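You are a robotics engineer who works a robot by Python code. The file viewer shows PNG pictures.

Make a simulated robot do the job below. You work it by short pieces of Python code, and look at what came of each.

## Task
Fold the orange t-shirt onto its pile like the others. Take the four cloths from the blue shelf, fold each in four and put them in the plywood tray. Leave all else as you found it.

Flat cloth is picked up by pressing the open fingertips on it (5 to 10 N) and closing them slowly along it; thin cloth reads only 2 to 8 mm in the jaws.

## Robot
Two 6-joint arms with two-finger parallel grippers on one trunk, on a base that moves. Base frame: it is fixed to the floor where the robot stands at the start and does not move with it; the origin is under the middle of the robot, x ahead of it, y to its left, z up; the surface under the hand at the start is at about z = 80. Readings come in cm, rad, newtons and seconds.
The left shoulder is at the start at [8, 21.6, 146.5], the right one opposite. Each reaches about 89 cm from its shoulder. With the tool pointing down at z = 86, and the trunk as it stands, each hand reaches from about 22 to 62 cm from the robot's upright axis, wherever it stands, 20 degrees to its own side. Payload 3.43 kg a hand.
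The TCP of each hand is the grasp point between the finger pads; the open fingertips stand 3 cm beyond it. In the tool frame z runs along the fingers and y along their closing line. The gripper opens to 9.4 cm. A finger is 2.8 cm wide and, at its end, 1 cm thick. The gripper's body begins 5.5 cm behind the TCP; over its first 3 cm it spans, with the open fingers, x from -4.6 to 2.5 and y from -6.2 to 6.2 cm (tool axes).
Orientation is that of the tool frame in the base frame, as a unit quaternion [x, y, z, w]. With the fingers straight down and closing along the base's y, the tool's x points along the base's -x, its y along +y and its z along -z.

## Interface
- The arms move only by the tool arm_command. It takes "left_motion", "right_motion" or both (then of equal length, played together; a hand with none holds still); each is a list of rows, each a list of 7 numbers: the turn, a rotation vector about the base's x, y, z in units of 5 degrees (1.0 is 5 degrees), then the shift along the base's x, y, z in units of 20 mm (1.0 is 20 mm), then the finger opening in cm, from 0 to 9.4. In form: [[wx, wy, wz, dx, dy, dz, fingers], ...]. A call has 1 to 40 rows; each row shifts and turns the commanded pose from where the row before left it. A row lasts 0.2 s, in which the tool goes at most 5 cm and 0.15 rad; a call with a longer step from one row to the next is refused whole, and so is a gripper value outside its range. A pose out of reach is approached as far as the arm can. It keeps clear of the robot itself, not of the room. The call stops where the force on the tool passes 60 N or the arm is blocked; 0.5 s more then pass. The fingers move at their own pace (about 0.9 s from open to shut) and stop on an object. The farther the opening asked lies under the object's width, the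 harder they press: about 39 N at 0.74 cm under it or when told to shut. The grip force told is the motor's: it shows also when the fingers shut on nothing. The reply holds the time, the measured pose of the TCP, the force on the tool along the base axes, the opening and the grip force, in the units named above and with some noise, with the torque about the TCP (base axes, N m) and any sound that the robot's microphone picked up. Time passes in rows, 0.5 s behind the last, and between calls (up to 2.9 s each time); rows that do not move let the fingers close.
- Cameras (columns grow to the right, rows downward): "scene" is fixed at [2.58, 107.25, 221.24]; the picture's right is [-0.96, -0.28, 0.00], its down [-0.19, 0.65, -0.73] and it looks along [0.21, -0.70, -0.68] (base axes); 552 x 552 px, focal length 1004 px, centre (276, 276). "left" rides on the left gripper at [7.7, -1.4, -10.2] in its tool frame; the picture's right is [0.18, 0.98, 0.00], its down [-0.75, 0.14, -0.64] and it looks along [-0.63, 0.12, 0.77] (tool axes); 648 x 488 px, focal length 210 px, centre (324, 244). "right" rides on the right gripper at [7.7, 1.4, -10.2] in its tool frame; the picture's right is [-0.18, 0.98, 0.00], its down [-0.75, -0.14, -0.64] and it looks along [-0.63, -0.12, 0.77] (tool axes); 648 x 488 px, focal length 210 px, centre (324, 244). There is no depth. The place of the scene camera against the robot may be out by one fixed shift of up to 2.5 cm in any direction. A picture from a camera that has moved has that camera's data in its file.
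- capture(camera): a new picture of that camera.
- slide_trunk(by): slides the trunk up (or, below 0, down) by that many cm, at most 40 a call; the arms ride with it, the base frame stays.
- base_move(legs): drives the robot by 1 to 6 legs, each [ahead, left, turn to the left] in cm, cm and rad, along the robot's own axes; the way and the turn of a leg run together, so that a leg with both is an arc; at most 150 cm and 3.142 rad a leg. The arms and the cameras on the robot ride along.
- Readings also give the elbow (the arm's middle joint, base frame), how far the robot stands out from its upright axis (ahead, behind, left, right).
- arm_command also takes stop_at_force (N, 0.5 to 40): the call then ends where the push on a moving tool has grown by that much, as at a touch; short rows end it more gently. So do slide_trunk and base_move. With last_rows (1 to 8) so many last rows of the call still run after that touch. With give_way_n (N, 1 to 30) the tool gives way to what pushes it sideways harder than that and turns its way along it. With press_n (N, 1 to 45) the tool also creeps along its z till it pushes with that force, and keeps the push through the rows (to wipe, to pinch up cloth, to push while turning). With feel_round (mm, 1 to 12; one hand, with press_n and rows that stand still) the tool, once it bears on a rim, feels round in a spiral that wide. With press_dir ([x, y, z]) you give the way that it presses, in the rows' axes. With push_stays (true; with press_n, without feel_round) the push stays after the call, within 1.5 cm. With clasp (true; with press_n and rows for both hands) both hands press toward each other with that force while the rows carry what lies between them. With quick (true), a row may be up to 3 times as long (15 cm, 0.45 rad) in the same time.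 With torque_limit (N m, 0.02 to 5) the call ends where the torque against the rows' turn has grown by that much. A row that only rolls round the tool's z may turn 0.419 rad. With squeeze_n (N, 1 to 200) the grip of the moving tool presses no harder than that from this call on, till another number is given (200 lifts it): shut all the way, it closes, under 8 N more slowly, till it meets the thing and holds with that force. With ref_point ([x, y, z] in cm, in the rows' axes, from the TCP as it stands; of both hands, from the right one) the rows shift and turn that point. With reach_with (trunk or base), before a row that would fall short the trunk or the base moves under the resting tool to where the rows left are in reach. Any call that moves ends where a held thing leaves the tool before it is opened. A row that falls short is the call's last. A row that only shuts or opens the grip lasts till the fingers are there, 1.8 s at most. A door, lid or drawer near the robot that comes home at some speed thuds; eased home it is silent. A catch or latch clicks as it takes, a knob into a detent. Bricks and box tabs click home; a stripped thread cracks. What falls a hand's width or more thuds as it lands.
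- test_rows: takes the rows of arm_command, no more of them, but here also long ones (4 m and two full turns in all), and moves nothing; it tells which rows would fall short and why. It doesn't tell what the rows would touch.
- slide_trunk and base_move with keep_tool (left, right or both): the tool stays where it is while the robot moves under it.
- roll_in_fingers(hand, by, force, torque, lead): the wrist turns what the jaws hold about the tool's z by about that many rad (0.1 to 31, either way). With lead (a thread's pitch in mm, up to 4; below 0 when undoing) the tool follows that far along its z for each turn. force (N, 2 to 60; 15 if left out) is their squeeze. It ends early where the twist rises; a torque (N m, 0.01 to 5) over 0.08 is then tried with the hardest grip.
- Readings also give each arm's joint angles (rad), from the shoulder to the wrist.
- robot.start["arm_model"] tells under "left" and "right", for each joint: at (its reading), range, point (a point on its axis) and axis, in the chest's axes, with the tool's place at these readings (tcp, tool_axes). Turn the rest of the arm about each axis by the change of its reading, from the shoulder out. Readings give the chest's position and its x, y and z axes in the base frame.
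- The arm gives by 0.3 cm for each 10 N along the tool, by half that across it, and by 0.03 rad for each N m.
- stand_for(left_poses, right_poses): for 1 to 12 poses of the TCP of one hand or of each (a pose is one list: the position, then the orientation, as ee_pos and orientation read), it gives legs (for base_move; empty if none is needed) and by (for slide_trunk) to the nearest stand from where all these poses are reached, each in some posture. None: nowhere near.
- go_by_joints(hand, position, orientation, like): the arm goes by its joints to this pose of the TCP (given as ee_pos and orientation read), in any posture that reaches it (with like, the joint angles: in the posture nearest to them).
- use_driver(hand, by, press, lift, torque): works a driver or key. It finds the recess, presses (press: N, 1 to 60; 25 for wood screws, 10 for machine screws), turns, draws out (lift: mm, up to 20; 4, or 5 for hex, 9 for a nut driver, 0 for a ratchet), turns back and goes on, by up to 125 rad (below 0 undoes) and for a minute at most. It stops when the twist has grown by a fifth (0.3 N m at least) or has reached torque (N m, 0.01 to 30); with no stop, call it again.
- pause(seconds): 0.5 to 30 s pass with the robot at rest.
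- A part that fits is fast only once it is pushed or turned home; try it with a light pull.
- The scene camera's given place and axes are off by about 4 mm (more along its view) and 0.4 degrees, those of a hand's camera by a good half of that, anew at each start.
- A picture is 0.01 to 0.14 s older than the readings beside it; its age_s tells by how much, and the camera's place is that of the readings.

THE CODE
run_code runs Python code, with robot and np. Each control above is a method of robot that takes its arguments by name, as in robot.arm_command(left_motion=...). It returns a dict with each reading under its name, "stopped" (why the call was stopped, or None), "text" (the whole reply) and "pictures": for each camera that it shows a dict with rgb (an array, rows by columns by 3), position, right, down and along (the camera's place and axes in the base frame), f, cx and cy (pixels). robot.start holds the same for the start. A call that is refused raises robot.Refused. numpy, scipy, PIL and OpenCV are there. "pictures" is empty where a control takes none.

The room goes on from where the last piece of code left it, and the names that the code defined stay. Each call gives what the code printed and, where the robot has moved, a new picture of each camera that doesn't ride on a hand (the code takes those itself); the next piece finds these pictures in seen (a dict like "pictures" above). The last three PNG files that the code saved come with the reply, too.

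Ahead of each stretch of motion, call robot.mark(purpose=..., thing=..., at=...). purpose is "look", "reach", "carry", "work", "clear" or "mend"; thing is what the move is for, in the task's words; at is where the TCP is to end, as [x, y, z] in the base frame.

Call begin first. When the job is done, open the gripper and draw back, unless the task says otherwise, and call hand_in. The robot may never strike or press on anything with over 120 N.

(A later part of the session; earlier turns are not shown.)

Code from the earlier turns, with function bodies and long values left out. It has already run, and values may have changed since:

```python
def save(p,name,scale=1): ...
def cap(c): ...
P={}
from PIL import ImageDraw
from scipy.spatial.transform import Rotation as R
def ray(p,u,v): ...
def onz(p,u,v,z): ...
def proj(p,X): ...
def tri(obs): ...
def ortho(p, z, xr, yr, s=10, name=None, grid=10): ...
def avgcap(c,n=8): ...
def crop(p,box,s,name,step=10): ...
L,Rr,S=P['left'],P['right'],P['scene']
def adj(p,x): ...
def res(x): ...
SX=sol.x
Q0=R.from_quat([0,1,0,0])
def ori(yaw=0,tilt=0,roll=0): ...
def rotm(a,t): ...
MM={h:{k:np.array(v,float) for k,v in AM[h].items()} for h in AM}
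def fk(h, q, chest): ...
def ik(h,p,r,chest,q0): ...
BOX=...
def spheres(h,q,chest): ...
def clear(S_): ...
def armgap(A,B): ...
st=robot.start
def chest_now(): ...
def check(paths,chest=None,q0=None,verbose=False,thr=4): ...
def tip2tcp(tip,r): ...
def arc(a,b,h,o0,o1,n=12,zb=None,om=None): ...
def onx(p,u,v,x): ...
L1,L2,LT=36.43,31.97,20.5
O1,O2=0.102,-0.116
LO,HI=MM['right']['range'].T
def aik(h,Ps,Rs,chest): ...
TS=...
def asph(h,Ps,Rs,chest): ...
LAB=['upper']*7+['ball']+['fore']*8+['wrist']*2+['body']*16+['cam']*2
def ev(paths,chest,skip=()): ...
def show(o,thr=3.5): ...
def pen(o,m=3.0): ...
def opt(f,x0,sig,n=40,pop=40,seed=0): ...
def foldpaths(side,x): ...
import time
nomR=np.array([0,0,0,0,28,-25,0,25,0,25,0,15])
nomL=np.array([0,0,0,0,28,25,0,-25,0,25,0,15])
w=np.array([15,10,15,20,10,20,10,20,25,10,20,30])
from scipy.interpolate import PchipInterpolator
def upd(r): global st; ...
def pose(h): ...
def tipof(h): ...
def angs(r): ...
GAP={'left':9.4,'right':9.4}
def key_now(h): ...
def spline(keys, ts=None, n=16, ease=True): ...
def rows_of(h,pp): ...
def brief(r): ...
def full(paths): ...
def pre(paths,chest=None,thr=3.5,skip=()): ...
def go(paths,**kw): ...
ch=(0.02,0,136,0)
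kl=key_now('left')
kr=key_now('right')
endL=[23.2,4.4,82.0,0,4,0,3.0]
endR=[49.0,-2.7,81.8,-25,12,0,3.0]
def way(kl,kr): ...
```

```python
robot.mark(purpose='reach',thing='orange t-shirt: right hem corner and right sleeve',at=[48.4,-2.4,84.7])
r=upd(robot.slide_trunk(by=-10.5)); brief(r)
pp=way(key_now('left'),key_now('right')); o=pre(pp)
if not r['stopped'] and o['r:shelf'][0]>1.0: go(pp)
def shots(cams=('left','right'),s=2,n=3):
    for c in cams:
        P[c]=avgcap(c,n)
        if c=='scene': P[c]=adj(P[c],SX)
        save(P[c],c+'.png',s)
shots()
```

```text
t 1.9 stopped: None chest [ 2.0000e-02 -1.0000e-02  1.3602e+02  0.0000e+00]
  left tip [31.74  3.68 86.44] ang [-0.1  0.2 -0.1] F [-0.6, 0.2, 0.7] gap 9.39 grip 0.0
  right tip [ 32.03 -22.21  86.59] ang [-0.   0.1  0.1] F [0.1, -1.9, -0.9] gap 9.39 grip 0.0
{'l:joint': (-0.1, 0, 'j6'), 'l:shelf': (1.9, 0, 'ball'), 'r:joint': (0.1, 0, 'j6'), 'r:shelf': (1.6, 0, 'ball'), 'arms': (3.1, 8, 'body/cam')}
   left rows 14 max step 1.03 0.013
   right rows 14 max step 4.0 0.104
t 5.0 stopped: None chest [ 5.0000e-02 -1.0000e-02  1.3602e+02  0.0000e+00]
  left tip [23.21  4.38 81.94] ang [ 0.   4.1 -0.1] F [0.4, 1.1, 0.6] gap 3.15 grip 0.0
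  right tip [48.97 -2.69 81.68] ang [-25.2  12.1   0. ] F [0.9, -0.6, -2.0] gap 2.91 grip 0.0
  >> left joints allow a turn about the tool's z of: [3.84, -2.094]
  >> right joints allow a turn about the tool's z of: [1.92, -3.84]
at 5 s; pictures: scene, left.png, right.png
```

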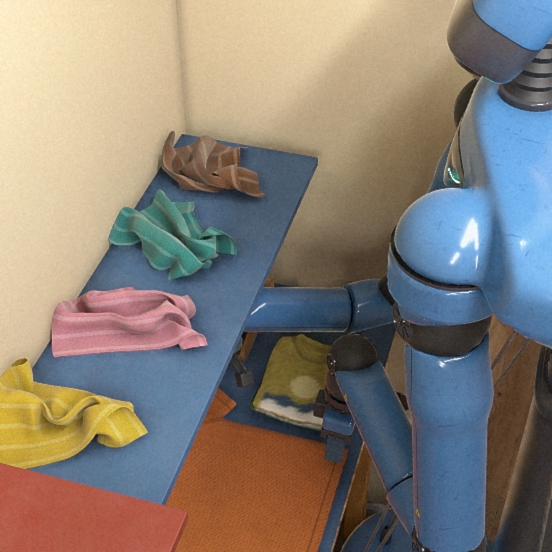

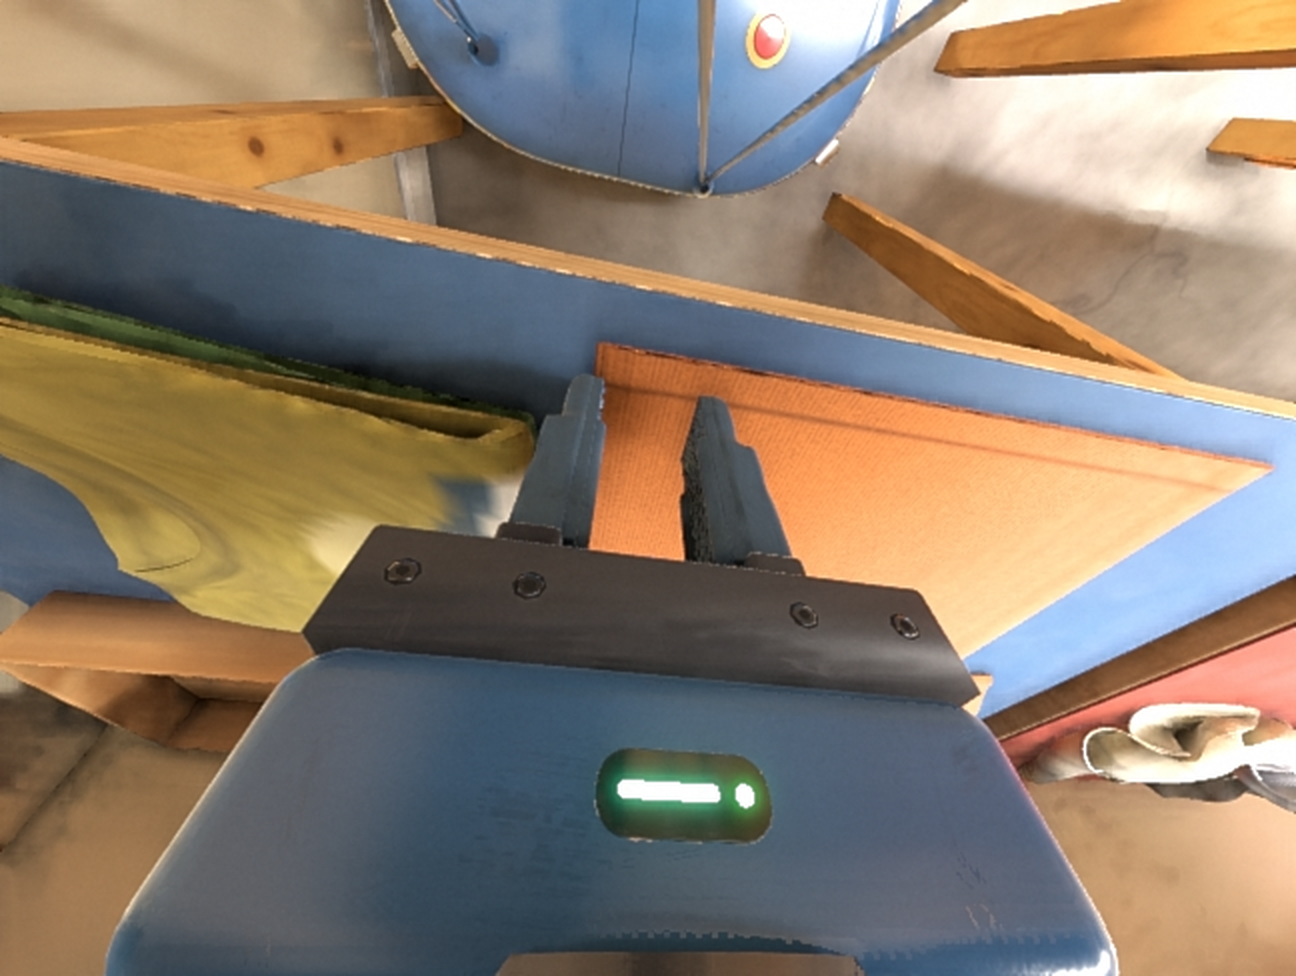

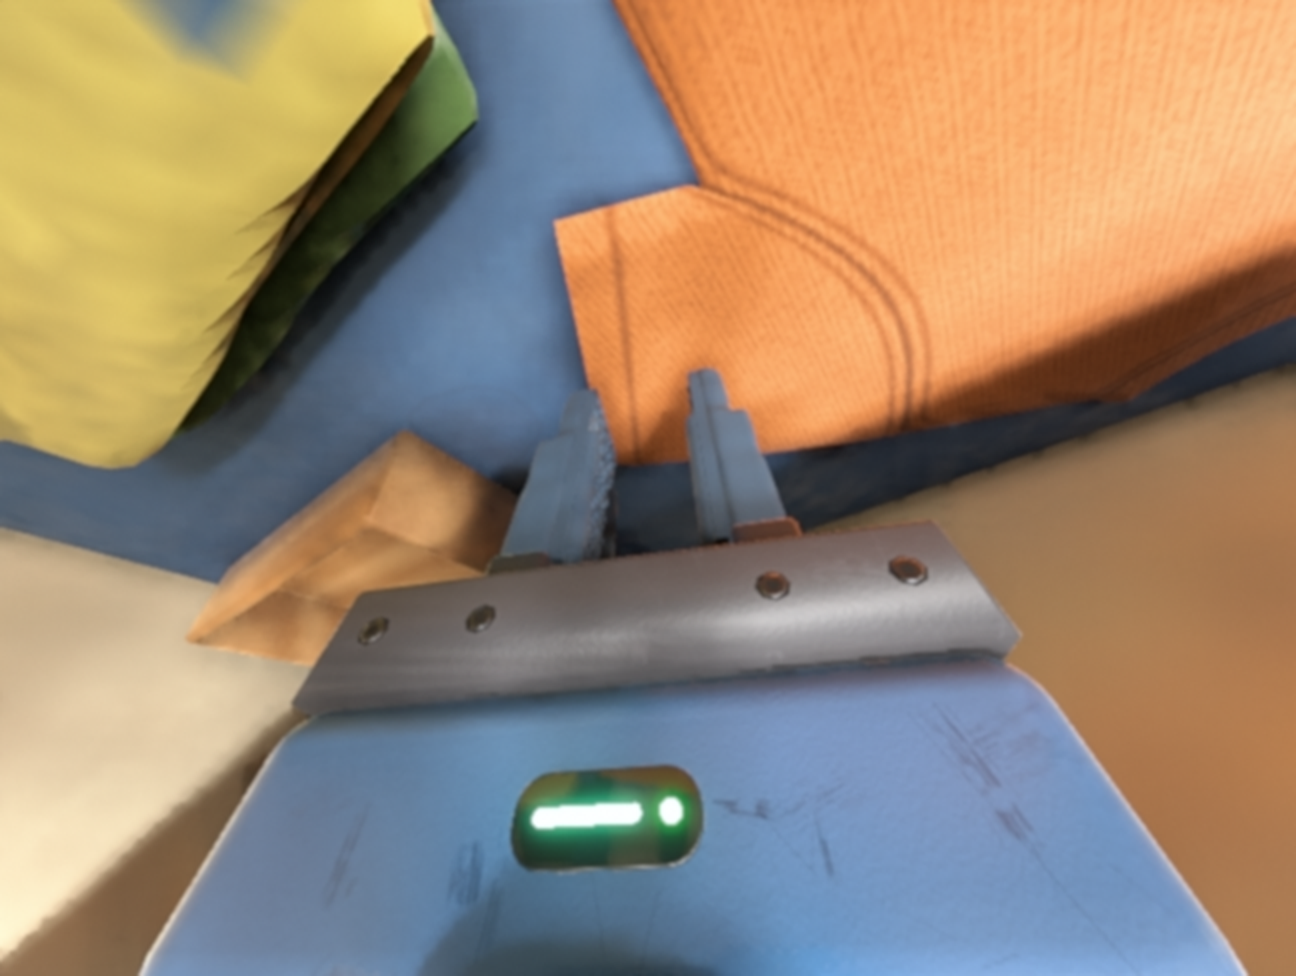

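```python
L0,R0=L,Rr
print('hem corner',tri([(L0,328,37),(P['left'],299,171)]))
print('hem left',tri([(L0,575.5,101.5),(P['left'],636,233)]))
print('cuff',tri([(R0,471.5,190.5),(P['right'],277.5,110)]))
print('legs',[onz(P['left'],u,v,0).round(1) for u,v in [(418,97),(411,108),(468,35),(476,17),(230,52),(230,66)]])
print('base',[onz(P['left'],u,v,22).round(1) for u,v in [(352,97),(400,88),(430,55),(450,5),(290,85),(225,52),(195,10)]])
def foot(im,xr,yr,s,h,tip=None,r=None,g=None,col=(255,0,0)):
    tip=tipof(h) if tip is None else np.array(tip,float); r=r or pose(h)[1]; g=GAP[h] if g is None else g
    d=ImageDraw.Draw(im)
    for sg in (-1,1):
        c=[tip+r.apply([a,sg*(g/2+b),0]) for a,b in [(-1.4,0),(1.4,0),(1.4,1),(-1.4,1),(-1.4,0)]]
        d.line([((yr[1]-p[1])*s,(xr[1]-p[0])*s) for p in c],fill=col,width=2)
def top(c,z,xr,yr,s,name,feet=(),grid=5):
    im=ortho(P[c] if isinstance(c,str) else c,z,xr,yr,s,grid=grid)
    for f in feet:
        if isinstance(f,str): foot(im,xr,yr,s,f)
        else: foot(im,xr,yr,s,None,f[:3],ori(*f[3:6]),f[6],(0,255,0))
    im.save(name); return im
top('left',80.3,(17,36),(-6,36),28,'a.png',['left']); top('right',80.3,(36,65),(-15,28),26,'b.png',['right']);
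```

```text
hem corner (array([21.57540881,  2.20869416, 80.00931775]), [array([0.4, 0.2]), array([-0.5, -0.1])])
hem left (array([21.49452768, 32.02748174, 80.11620438]), [array([ 0.6, -0.2]), array([-0.8,  0.2])])
cuff (array([42.61600298, -1.22090281, 80.23282592]), [array([-0.2,  0.5]), array([-0.5, -1.6])])
legs [array([22.7, 38.6,  0. ]), array([26.4, 37.7,  0. ]), array([ 4.7, 46.2,  0. ]), array([ 0.7, 46. ,  0. ]), array([ 22.9, -28.8,   0. ]), array([ 26.6, -29.3,   0. ])]
base [array([24.3, 11.9, 22. ]), array([19.8, 24.4, 22. ]), array([12., 29., 22.]), array([ 3.4, 29. , 22. ]), array([24.9, -5.8, 22. ]), array([ 21.2, -22.7,  22. ]), array([ 15. , -28.6,  22. ])]
at 5 s; pictures: a.png, b.png
```

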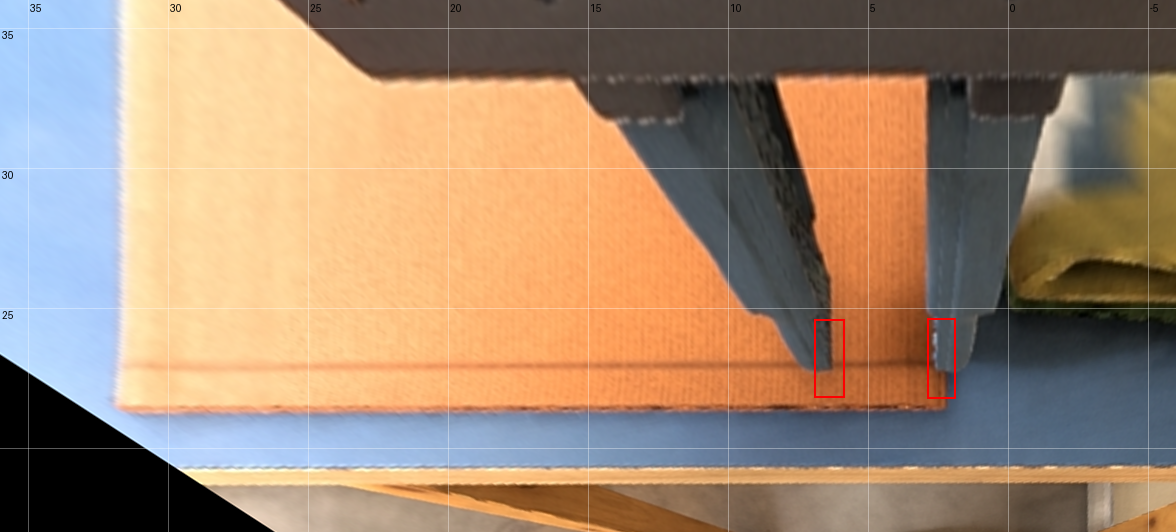

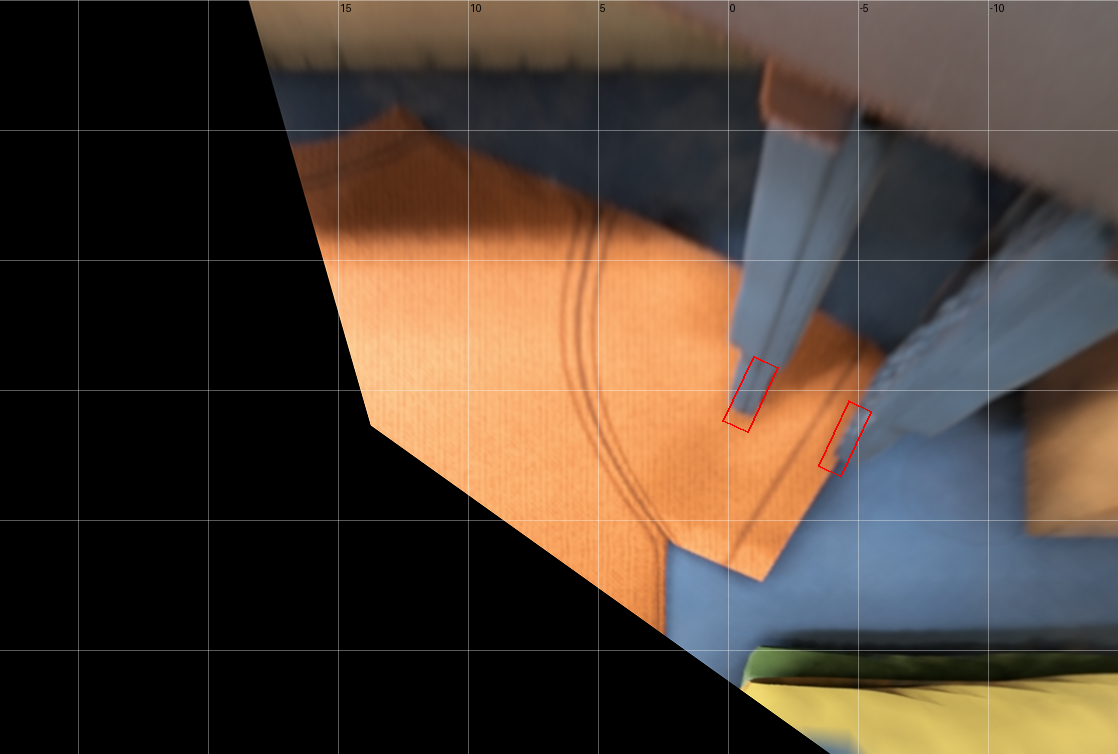

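```python
robot.mark(purpose='reach',thing='orange t-shirt: pinch right hem corner and cuff',at=[48.8,-1.5,83.1])
pp={'left':spline([key_now('left'),[23.1,4.55,80.4,0,2,0,3.0]],n=4),'right':spline([key_now('right'),[49.0,-2.55,80.5,-26,6,0,3.0]],n=4)}
pre(pp); go(pp)
def pinch(hs,shift={},g0=None,settle=5,step=0.38,f=7,end=0.0,tail=3,**kw):
    a={}; g0={h:GAP[h] for h in hs}; n=int(np.ceil(max(g0.values())/step))
    for h in hs:
        sh=np.array(shift.get(h,[0,0,0]),float)/n/2
        a[h+'_motion']=[[0]*6+[g0[h]]]*settle+[[0,0,0,*sh,max(end,g0[h]*(1-(i+1)/n))] for i in range(n)]+[[0]*6+[end]]*tail
        GAP[h]=end
    r=upd(robot.arm_command(**a,press_n=f,**kw)); brief(r); return r
r=pinch(['left','right'],{'left':[0,1.0,0],'right':[0.44,0.9,0]})
shots()
```

```text
{'r:shelf': (2.3, 0, 'ball')}
   left rows 4 max step 0.47 0.011
   right rows 4 max step 0.36 0.033
t 6.5 stopped: None chest [ 2.0000e-02 -1.0000e-02  1.3602e+02  0.0000e+00]
  left tip [23.09  4.56 80.37] ang [0.  2.1 0. ] F [0.8, 1.1, 2.3] gap 2.97 grip 0.0
  right tip [49.02 -2.58 80.56] ang [-25.7   5.8   0.2] F [1.6, 0.0, -0.6] gap 2.91 grip 0.1
  >> left joints allow a turn about the tool's z of: [3.84, -2.094]
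  >> right joints allow a turn about the tool's z of: [2.094, -3.84]
t 10.0 stopped: None chest [-1.0000e-01 -4.0000e-02  1.3602e+02  0.0000e+00]
  left tip [23.    5.44 80.24] ang [-0.1  1.8 -0.1] F [-0.2, -0.9, 9.2] gap 0.54 grip 5.3
  right tip [49.51 -1.78 80.35] ang [-25.7   5.8  -0.1] F [-0.2, -2.9, 5.1] gap 0.39 grip 28.9
  >> left joints allow a turn about the tool's z of: [3.84, -2.094]
  >> right joints allow a turn about the tool's z of: [2.094, -3.84]
at 10 s; pictures: scene, left.png, right.png
```

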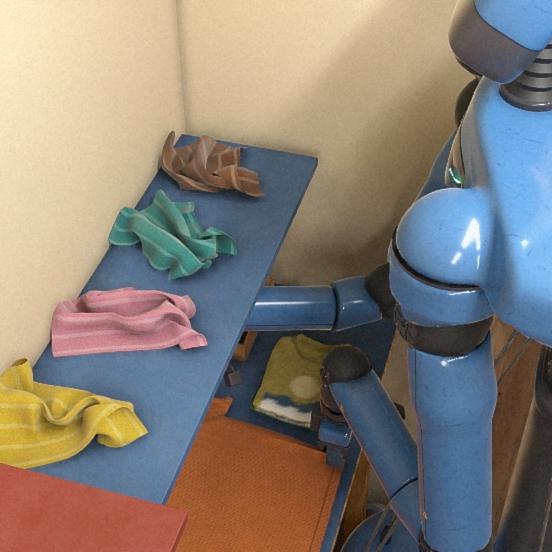

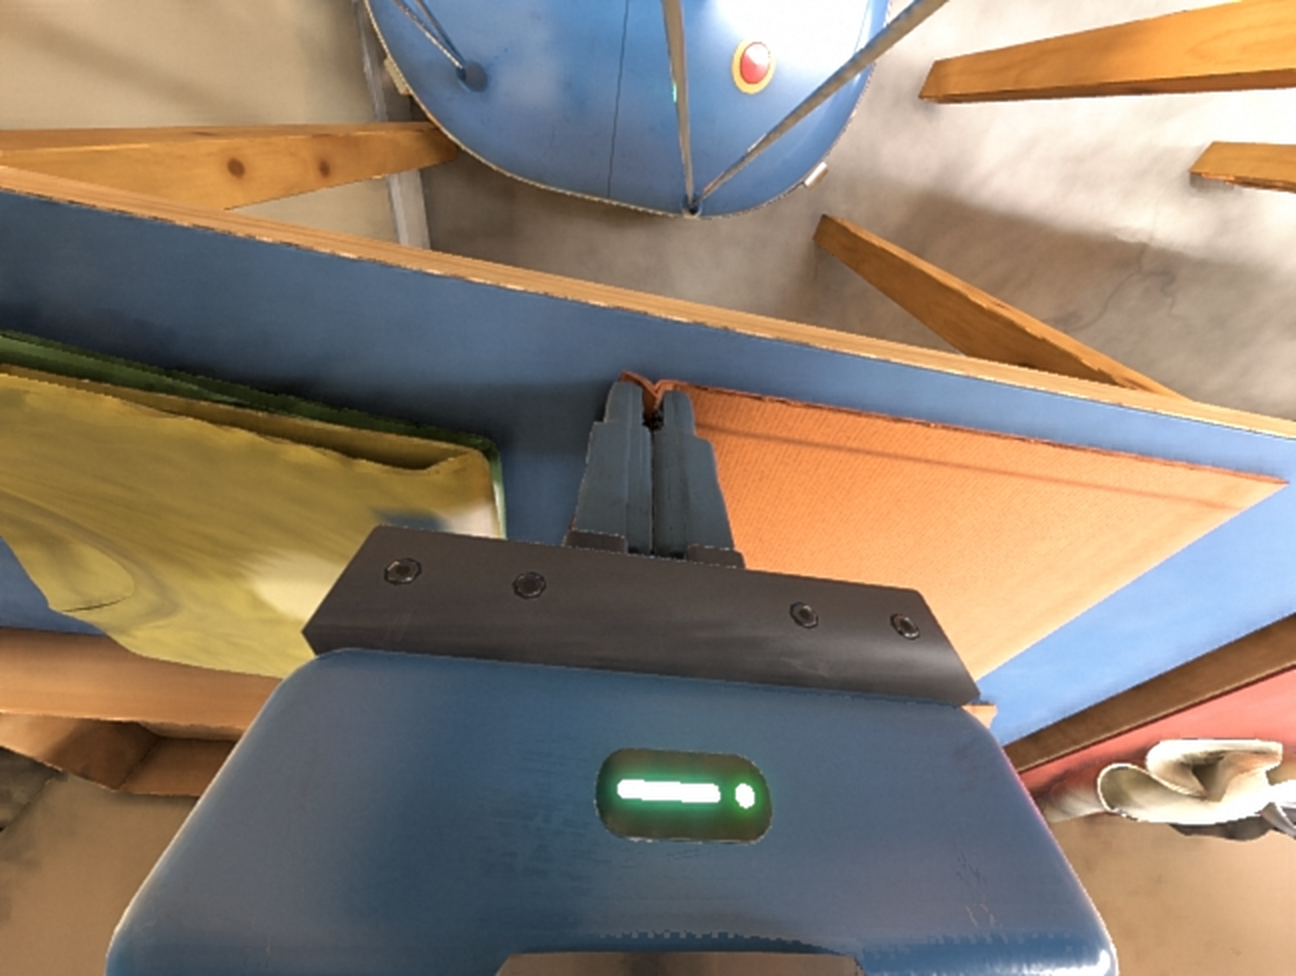

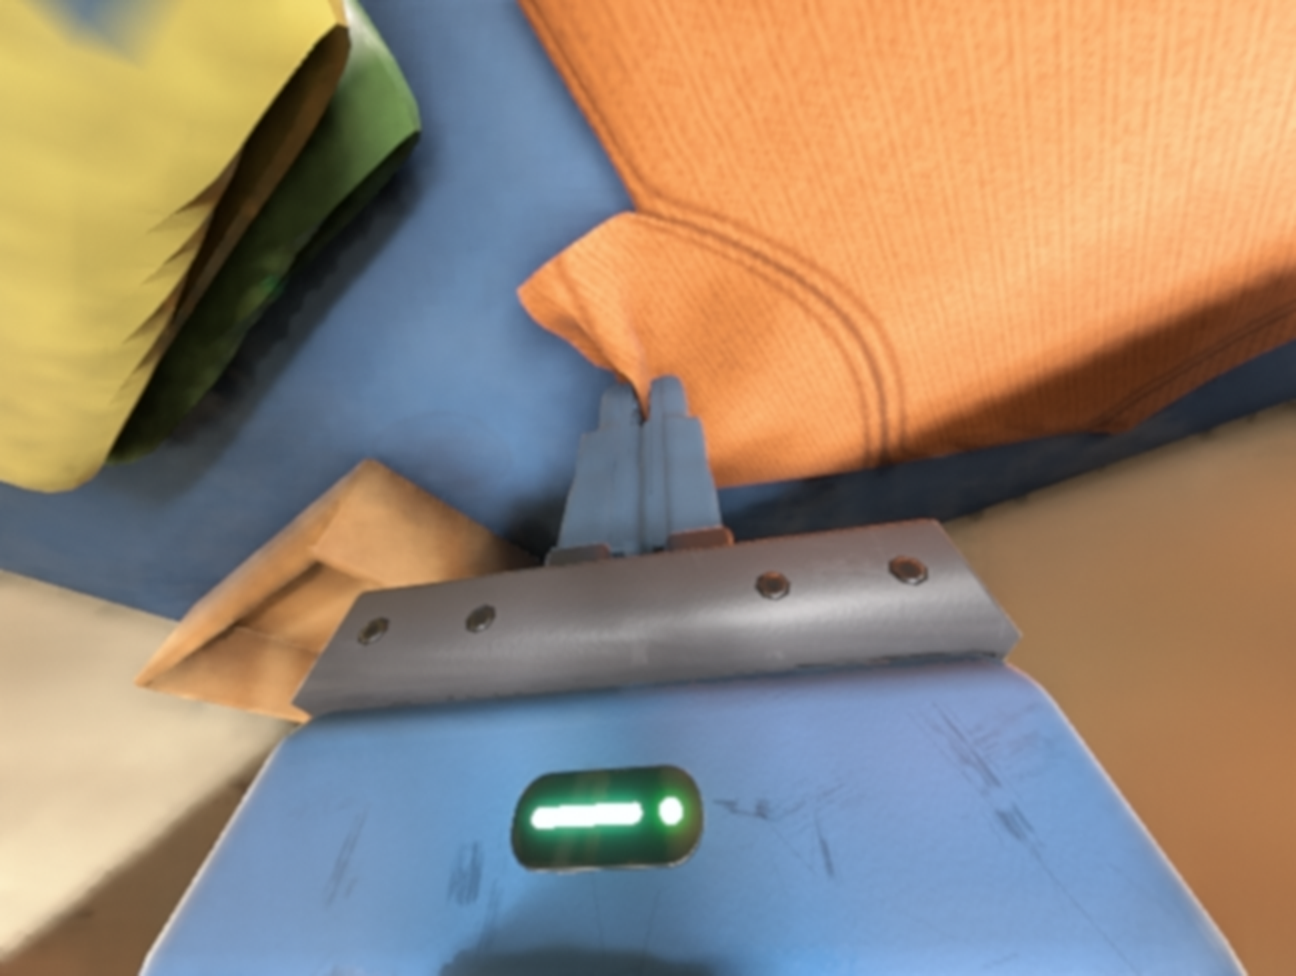

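```python
def arcp(h,b,hh,o1,om=(0,0,0),n=14,g=0.0,pw=0.8):
    k=key_now(h); a=np.array(k[:3]); o0=np.array(k[3:6]); b=np.array(b,float); o1=np.array(o1,float); out=[]
    S_=np.linspace(0,1,n+1); S_=0.6*S_+0.4*(1-np.cos(np.pi*S_))/2
    for s in S_:
        f=(1-np.cos(np.pi*s))/2; f=pw*f+(1-pw)*s; tip=a+(b-a)*f; tip[2]+=hh*np.sin(np.pi*s)
        r=ori(*(o0+(o1-o0)*f+np.array(om)*np.sin(np.pi*s))); out.append((tip2tcp(tip,r),r,g))
    return out
c=robot.capture(camera='left'); print({k:v for k,v in c.items() if k not in ('pictures','text')})
pp={'left':arcp('left',(23.0,11.2,81.4),2.4,(0,4,-36),n=18),'right':arcp('right',(49.5,18.4,81.5),6.0,(36,8,-24),om=(0,33,0),n=18)}
o=pre(pp)
```

```text
{'stopped': None, 'taken': ''}
{'r:reach': (2.4, 18, ''), 'r:shelf': (1.8, 5, 'ball'), 'arms': (2.1, 9, 'body/fore')}
   left rows 18 max step 0.75 0.062
   right rows 18 max step 1.92 0.101
at 10 s; pictures: none, as the robot has not moved
```

```python
pp={'left':arcp('left',(23.0,11.2,81.4),2.4,(0,4,-36),n=18),'right':arcp('right',(49.5,18.4,81.5),5.6,(36,8,-24),om=(0,33,0),n=18)}
o=pre(pp)
robot.mark(purpose='work',thing='orange t-shirt: fold the right side in',at=pp['right'][-1][0].round(1).tolist())
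go(pp); shots()
```

```text
{'r:reach': (2.4, 18, ''), 'r:shelf': (2.0, 4, 'ball'), 'arms': (2.0, 9, 'body/fore')}
   left rows 18 max step 0.75 0.062
   right rows 18 max step 1.92 0.101
t 14.1 stopped: None chest [1.0000e-02 4.0000e-02 1.3602e+02 0.0000e+00]
  left tip [23.05 11.33 81.13] ang [  0.3   4.  -35.5] F [0.3, 0.2, 4.5] gap 0.51 grip 4.9
  right tip [49.52 18.51 81.21] ang [ 36.    8.1 -24.1] F [1.3, -0.8, -0.7] gap 0.39 grip 28.5
  >> left joints allow a turn about the tool's z of: [2.618, -3.142]
  >> right joints allow a turn about the tool's z of: [2.618, -3.316]
at 14 s; pictures: scene, left.png, right.png
```

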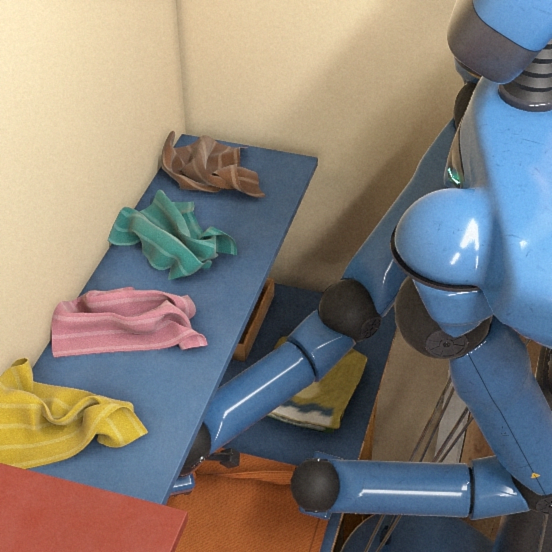

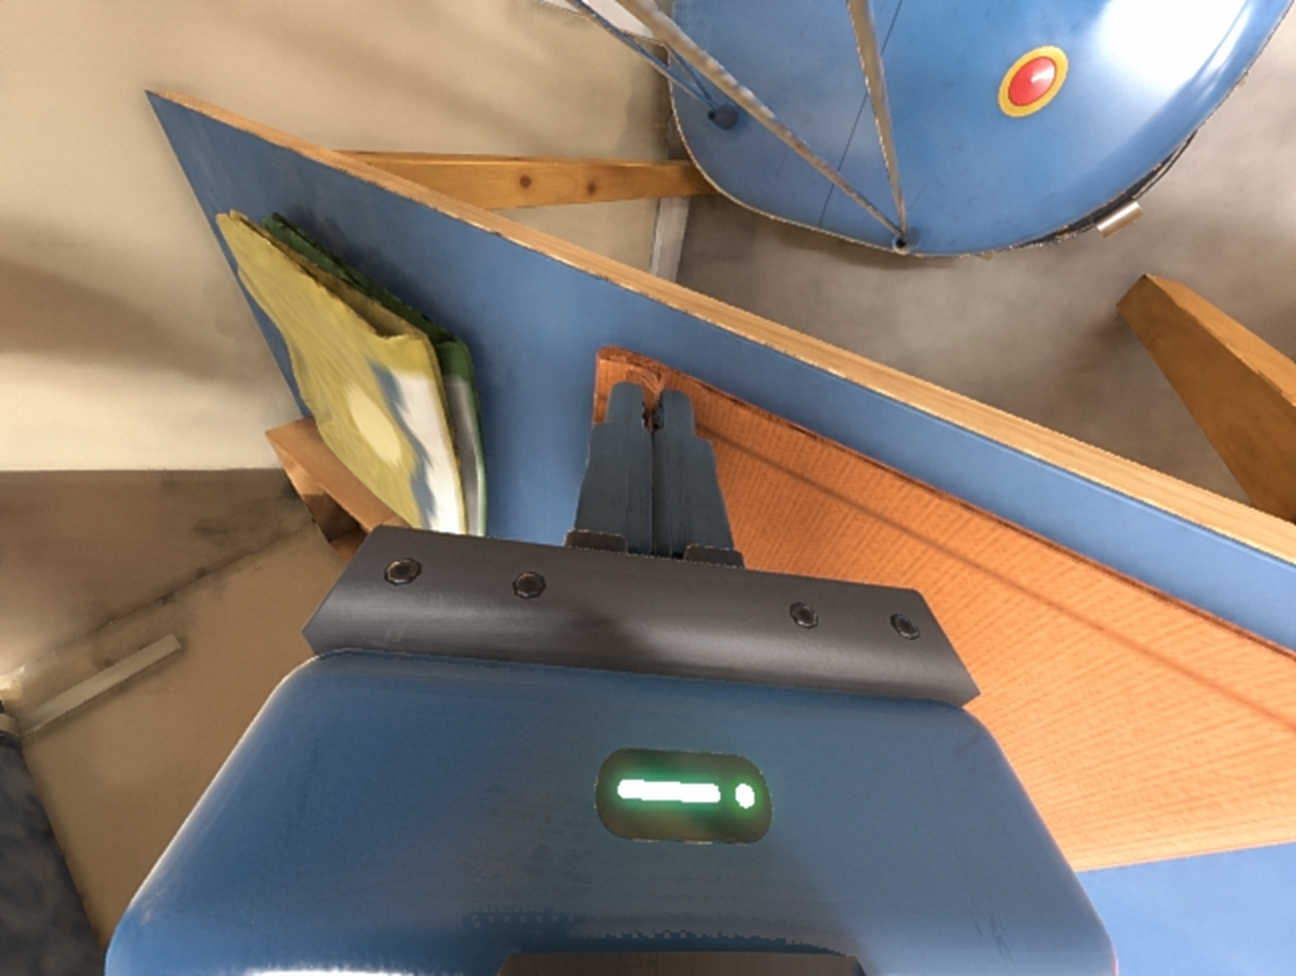

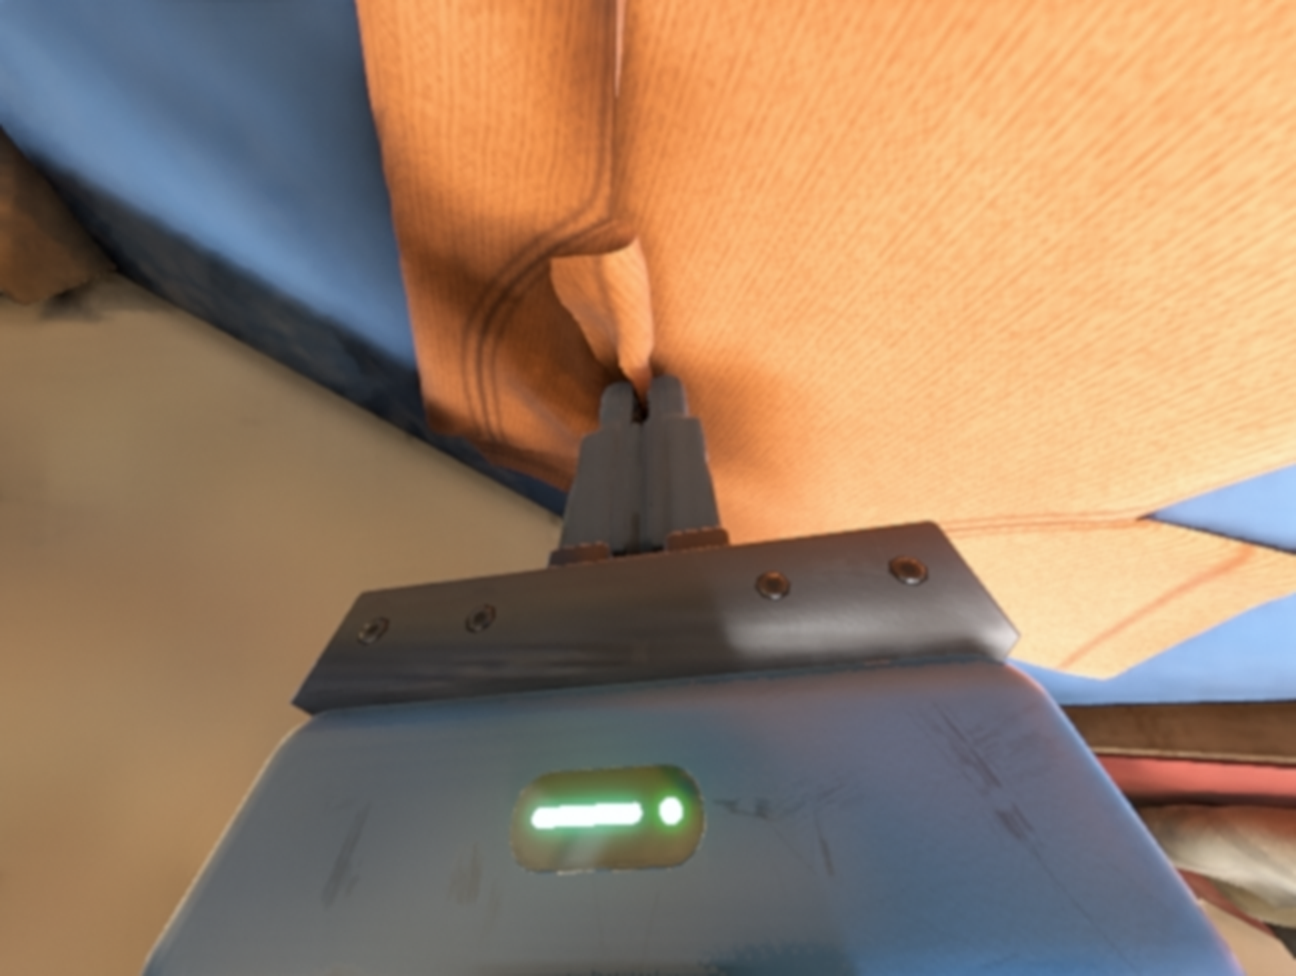

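```python
top('left',80.6,(17,40),(-6,36),28,'a.png',['left']); top('right',80.6,(25,65),(-3,45),24,'b.png',['right']); crop(P['left'],(280,150,380,240),10,'c.png')
```

```text
at 14 s; pictures: a.png, b.png, c.png
```

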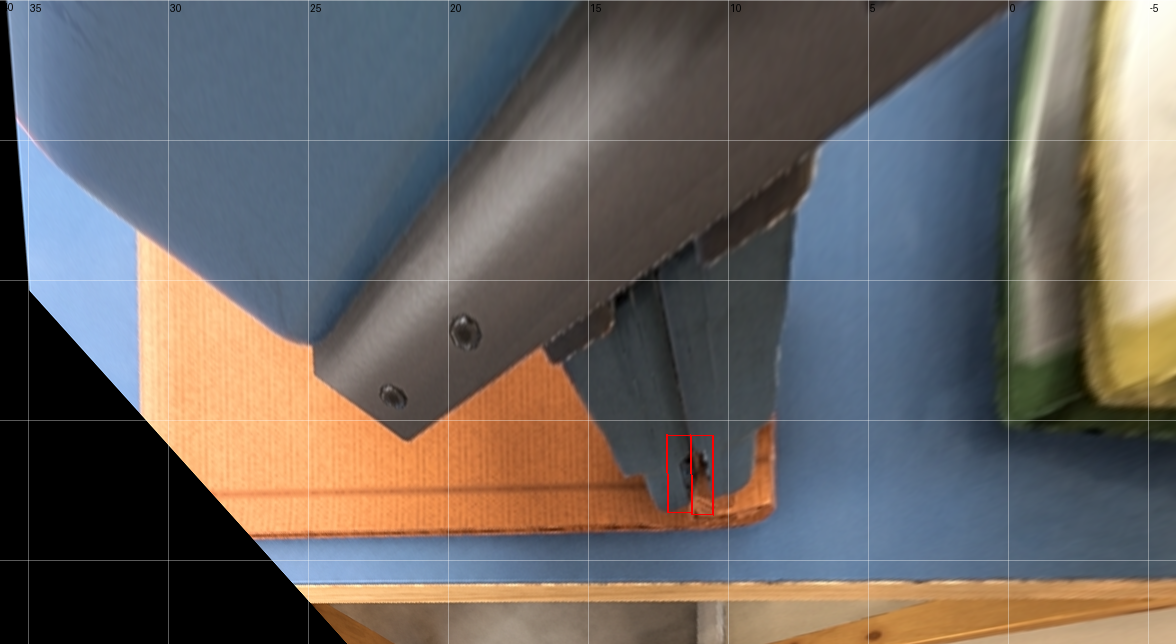

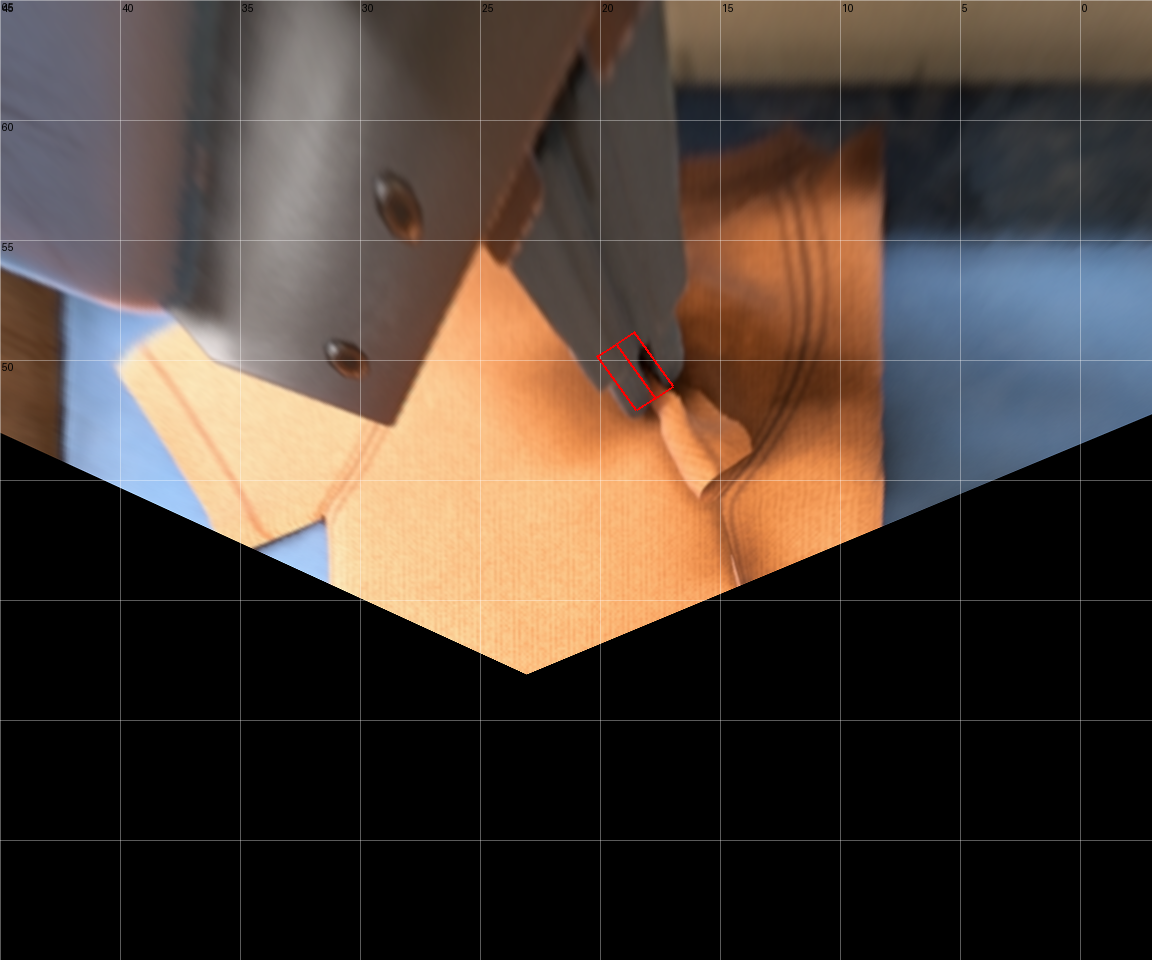

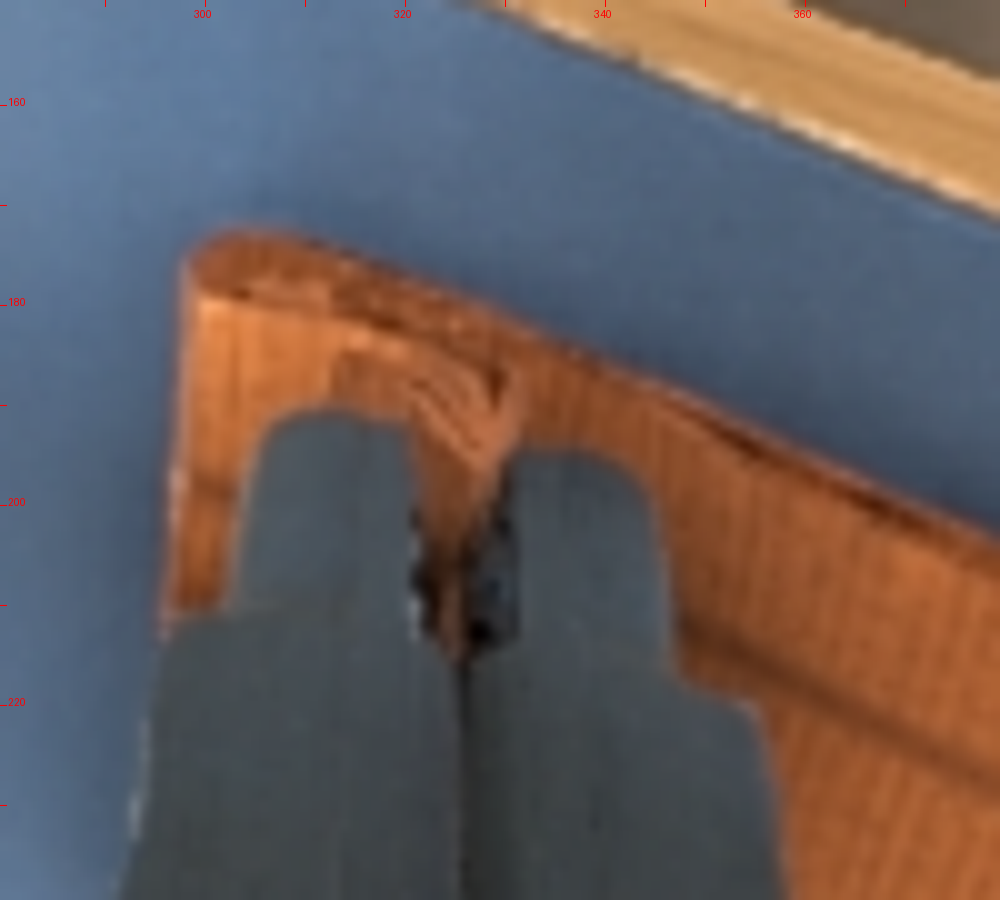

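```python
pp={'left':spline([key_now('left'),[23.0,12.0,81.25,0,4,-22,1.9],[23.0,14.5,81.05,0,4,-8,2.0],[23.0,17.2,81.2,0,4,-3,2.2],[23.0,19,83.5,0,4,0,2.6]],[0,.27,.52,.78,1],n=14,ease=False),
    'right':spline([key_now('right'),[49.2,19.1,81.3,35,8,-15,1.9],[47.9,21.3,81.1,33,8,-5,2.0],[46.4,23.7,81.2,32,10,0,2.2],[45.5,25.2,83.3,30,24,0,2.6]],[0,.27,.52,.78,1],n=14,ease=False)}
o=pre(pp)
robot.mark(purpose='clear',thing='orange t-shirt: let go and smooth the right flap',at=pp['right'][-1][0].round(1).tolist())
if min(v[0] for v in o.values())>1.0: go(pp); shots()
```

```text
{'r:reach': (2.3, 0, ''), 'r:shelf': (2.2, 8, 'fore')}
   left rows 14 max step 1.15 0.079
   right rows 14 max step 1.03 0.108
t 17.3 stopped: None chest [-2.0000e-02 -1.0000e-02  1.3602e+02  0.0000e+00]
  left tip [22.95 18.93 83.53] ang [-0.2  3.8 -0.2] F [1.2, 0.7, -1.3] gap 2.43 grip 0.0
  right tip [45.5  25.15 83.23] ang [30.1 24.2  0.1] F [0.1, -0.7, -2.0] gap 2.58 grip 0.0
  >> left joints allow a turn about the tool's z of: [3.142, -2.793]
  >> right joints allow a turn about the tool's z of: [2.443, -3.316]
at 17 s; pictures: scene, left.png, right.png
```

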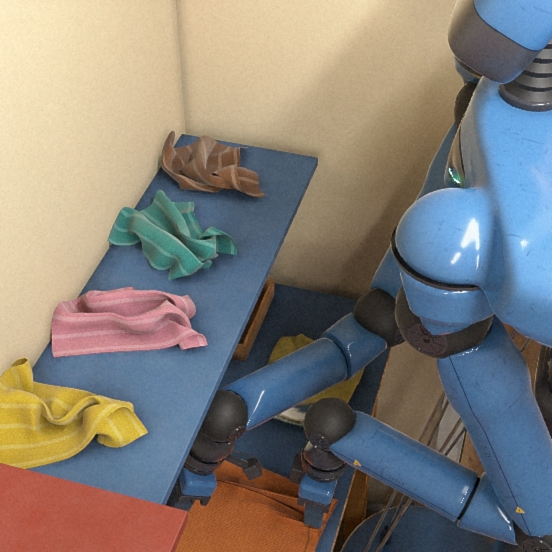

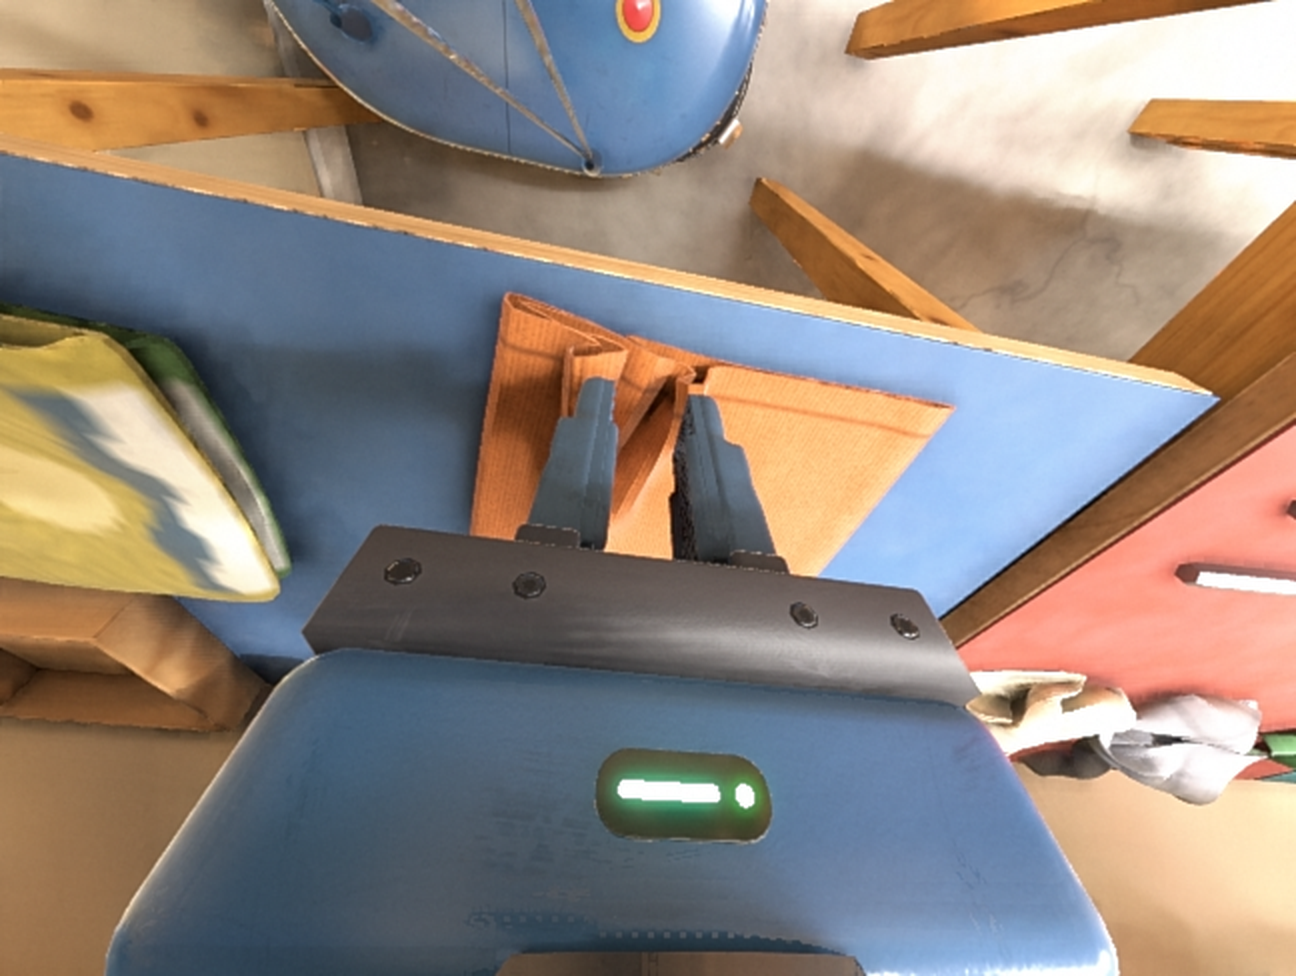

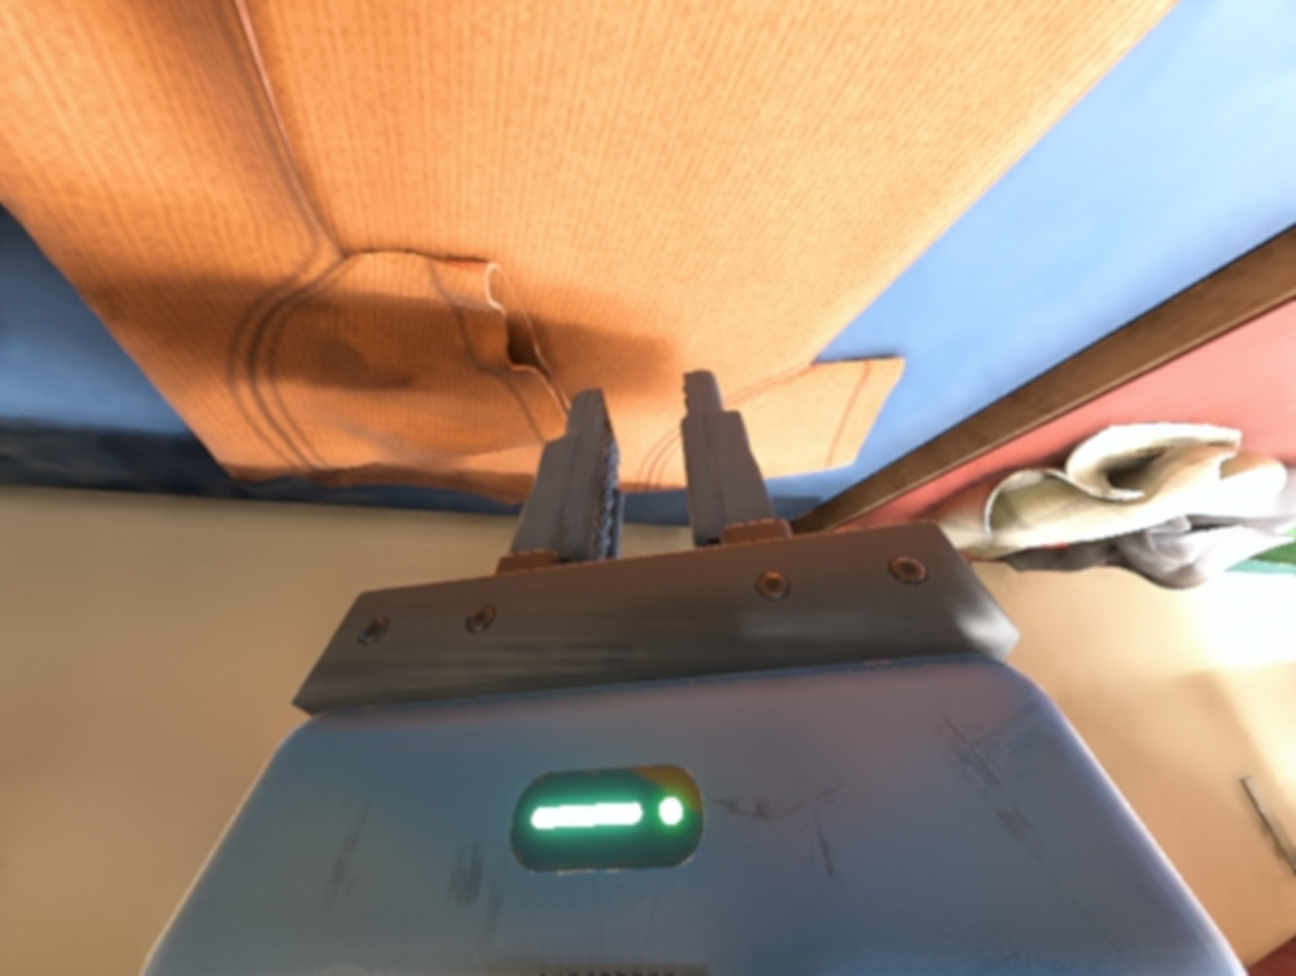

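```python
top('left',80.4,(17,42),(0,40),30,'a.png',['left']); top('right',80.4,(30,65),(0,45),26,'b.png',['right']); crop(P['left'],(230,130,390,280),7,'c.png')
```

```text
at 17 s; pictures: a.png, b.png, c.png
```

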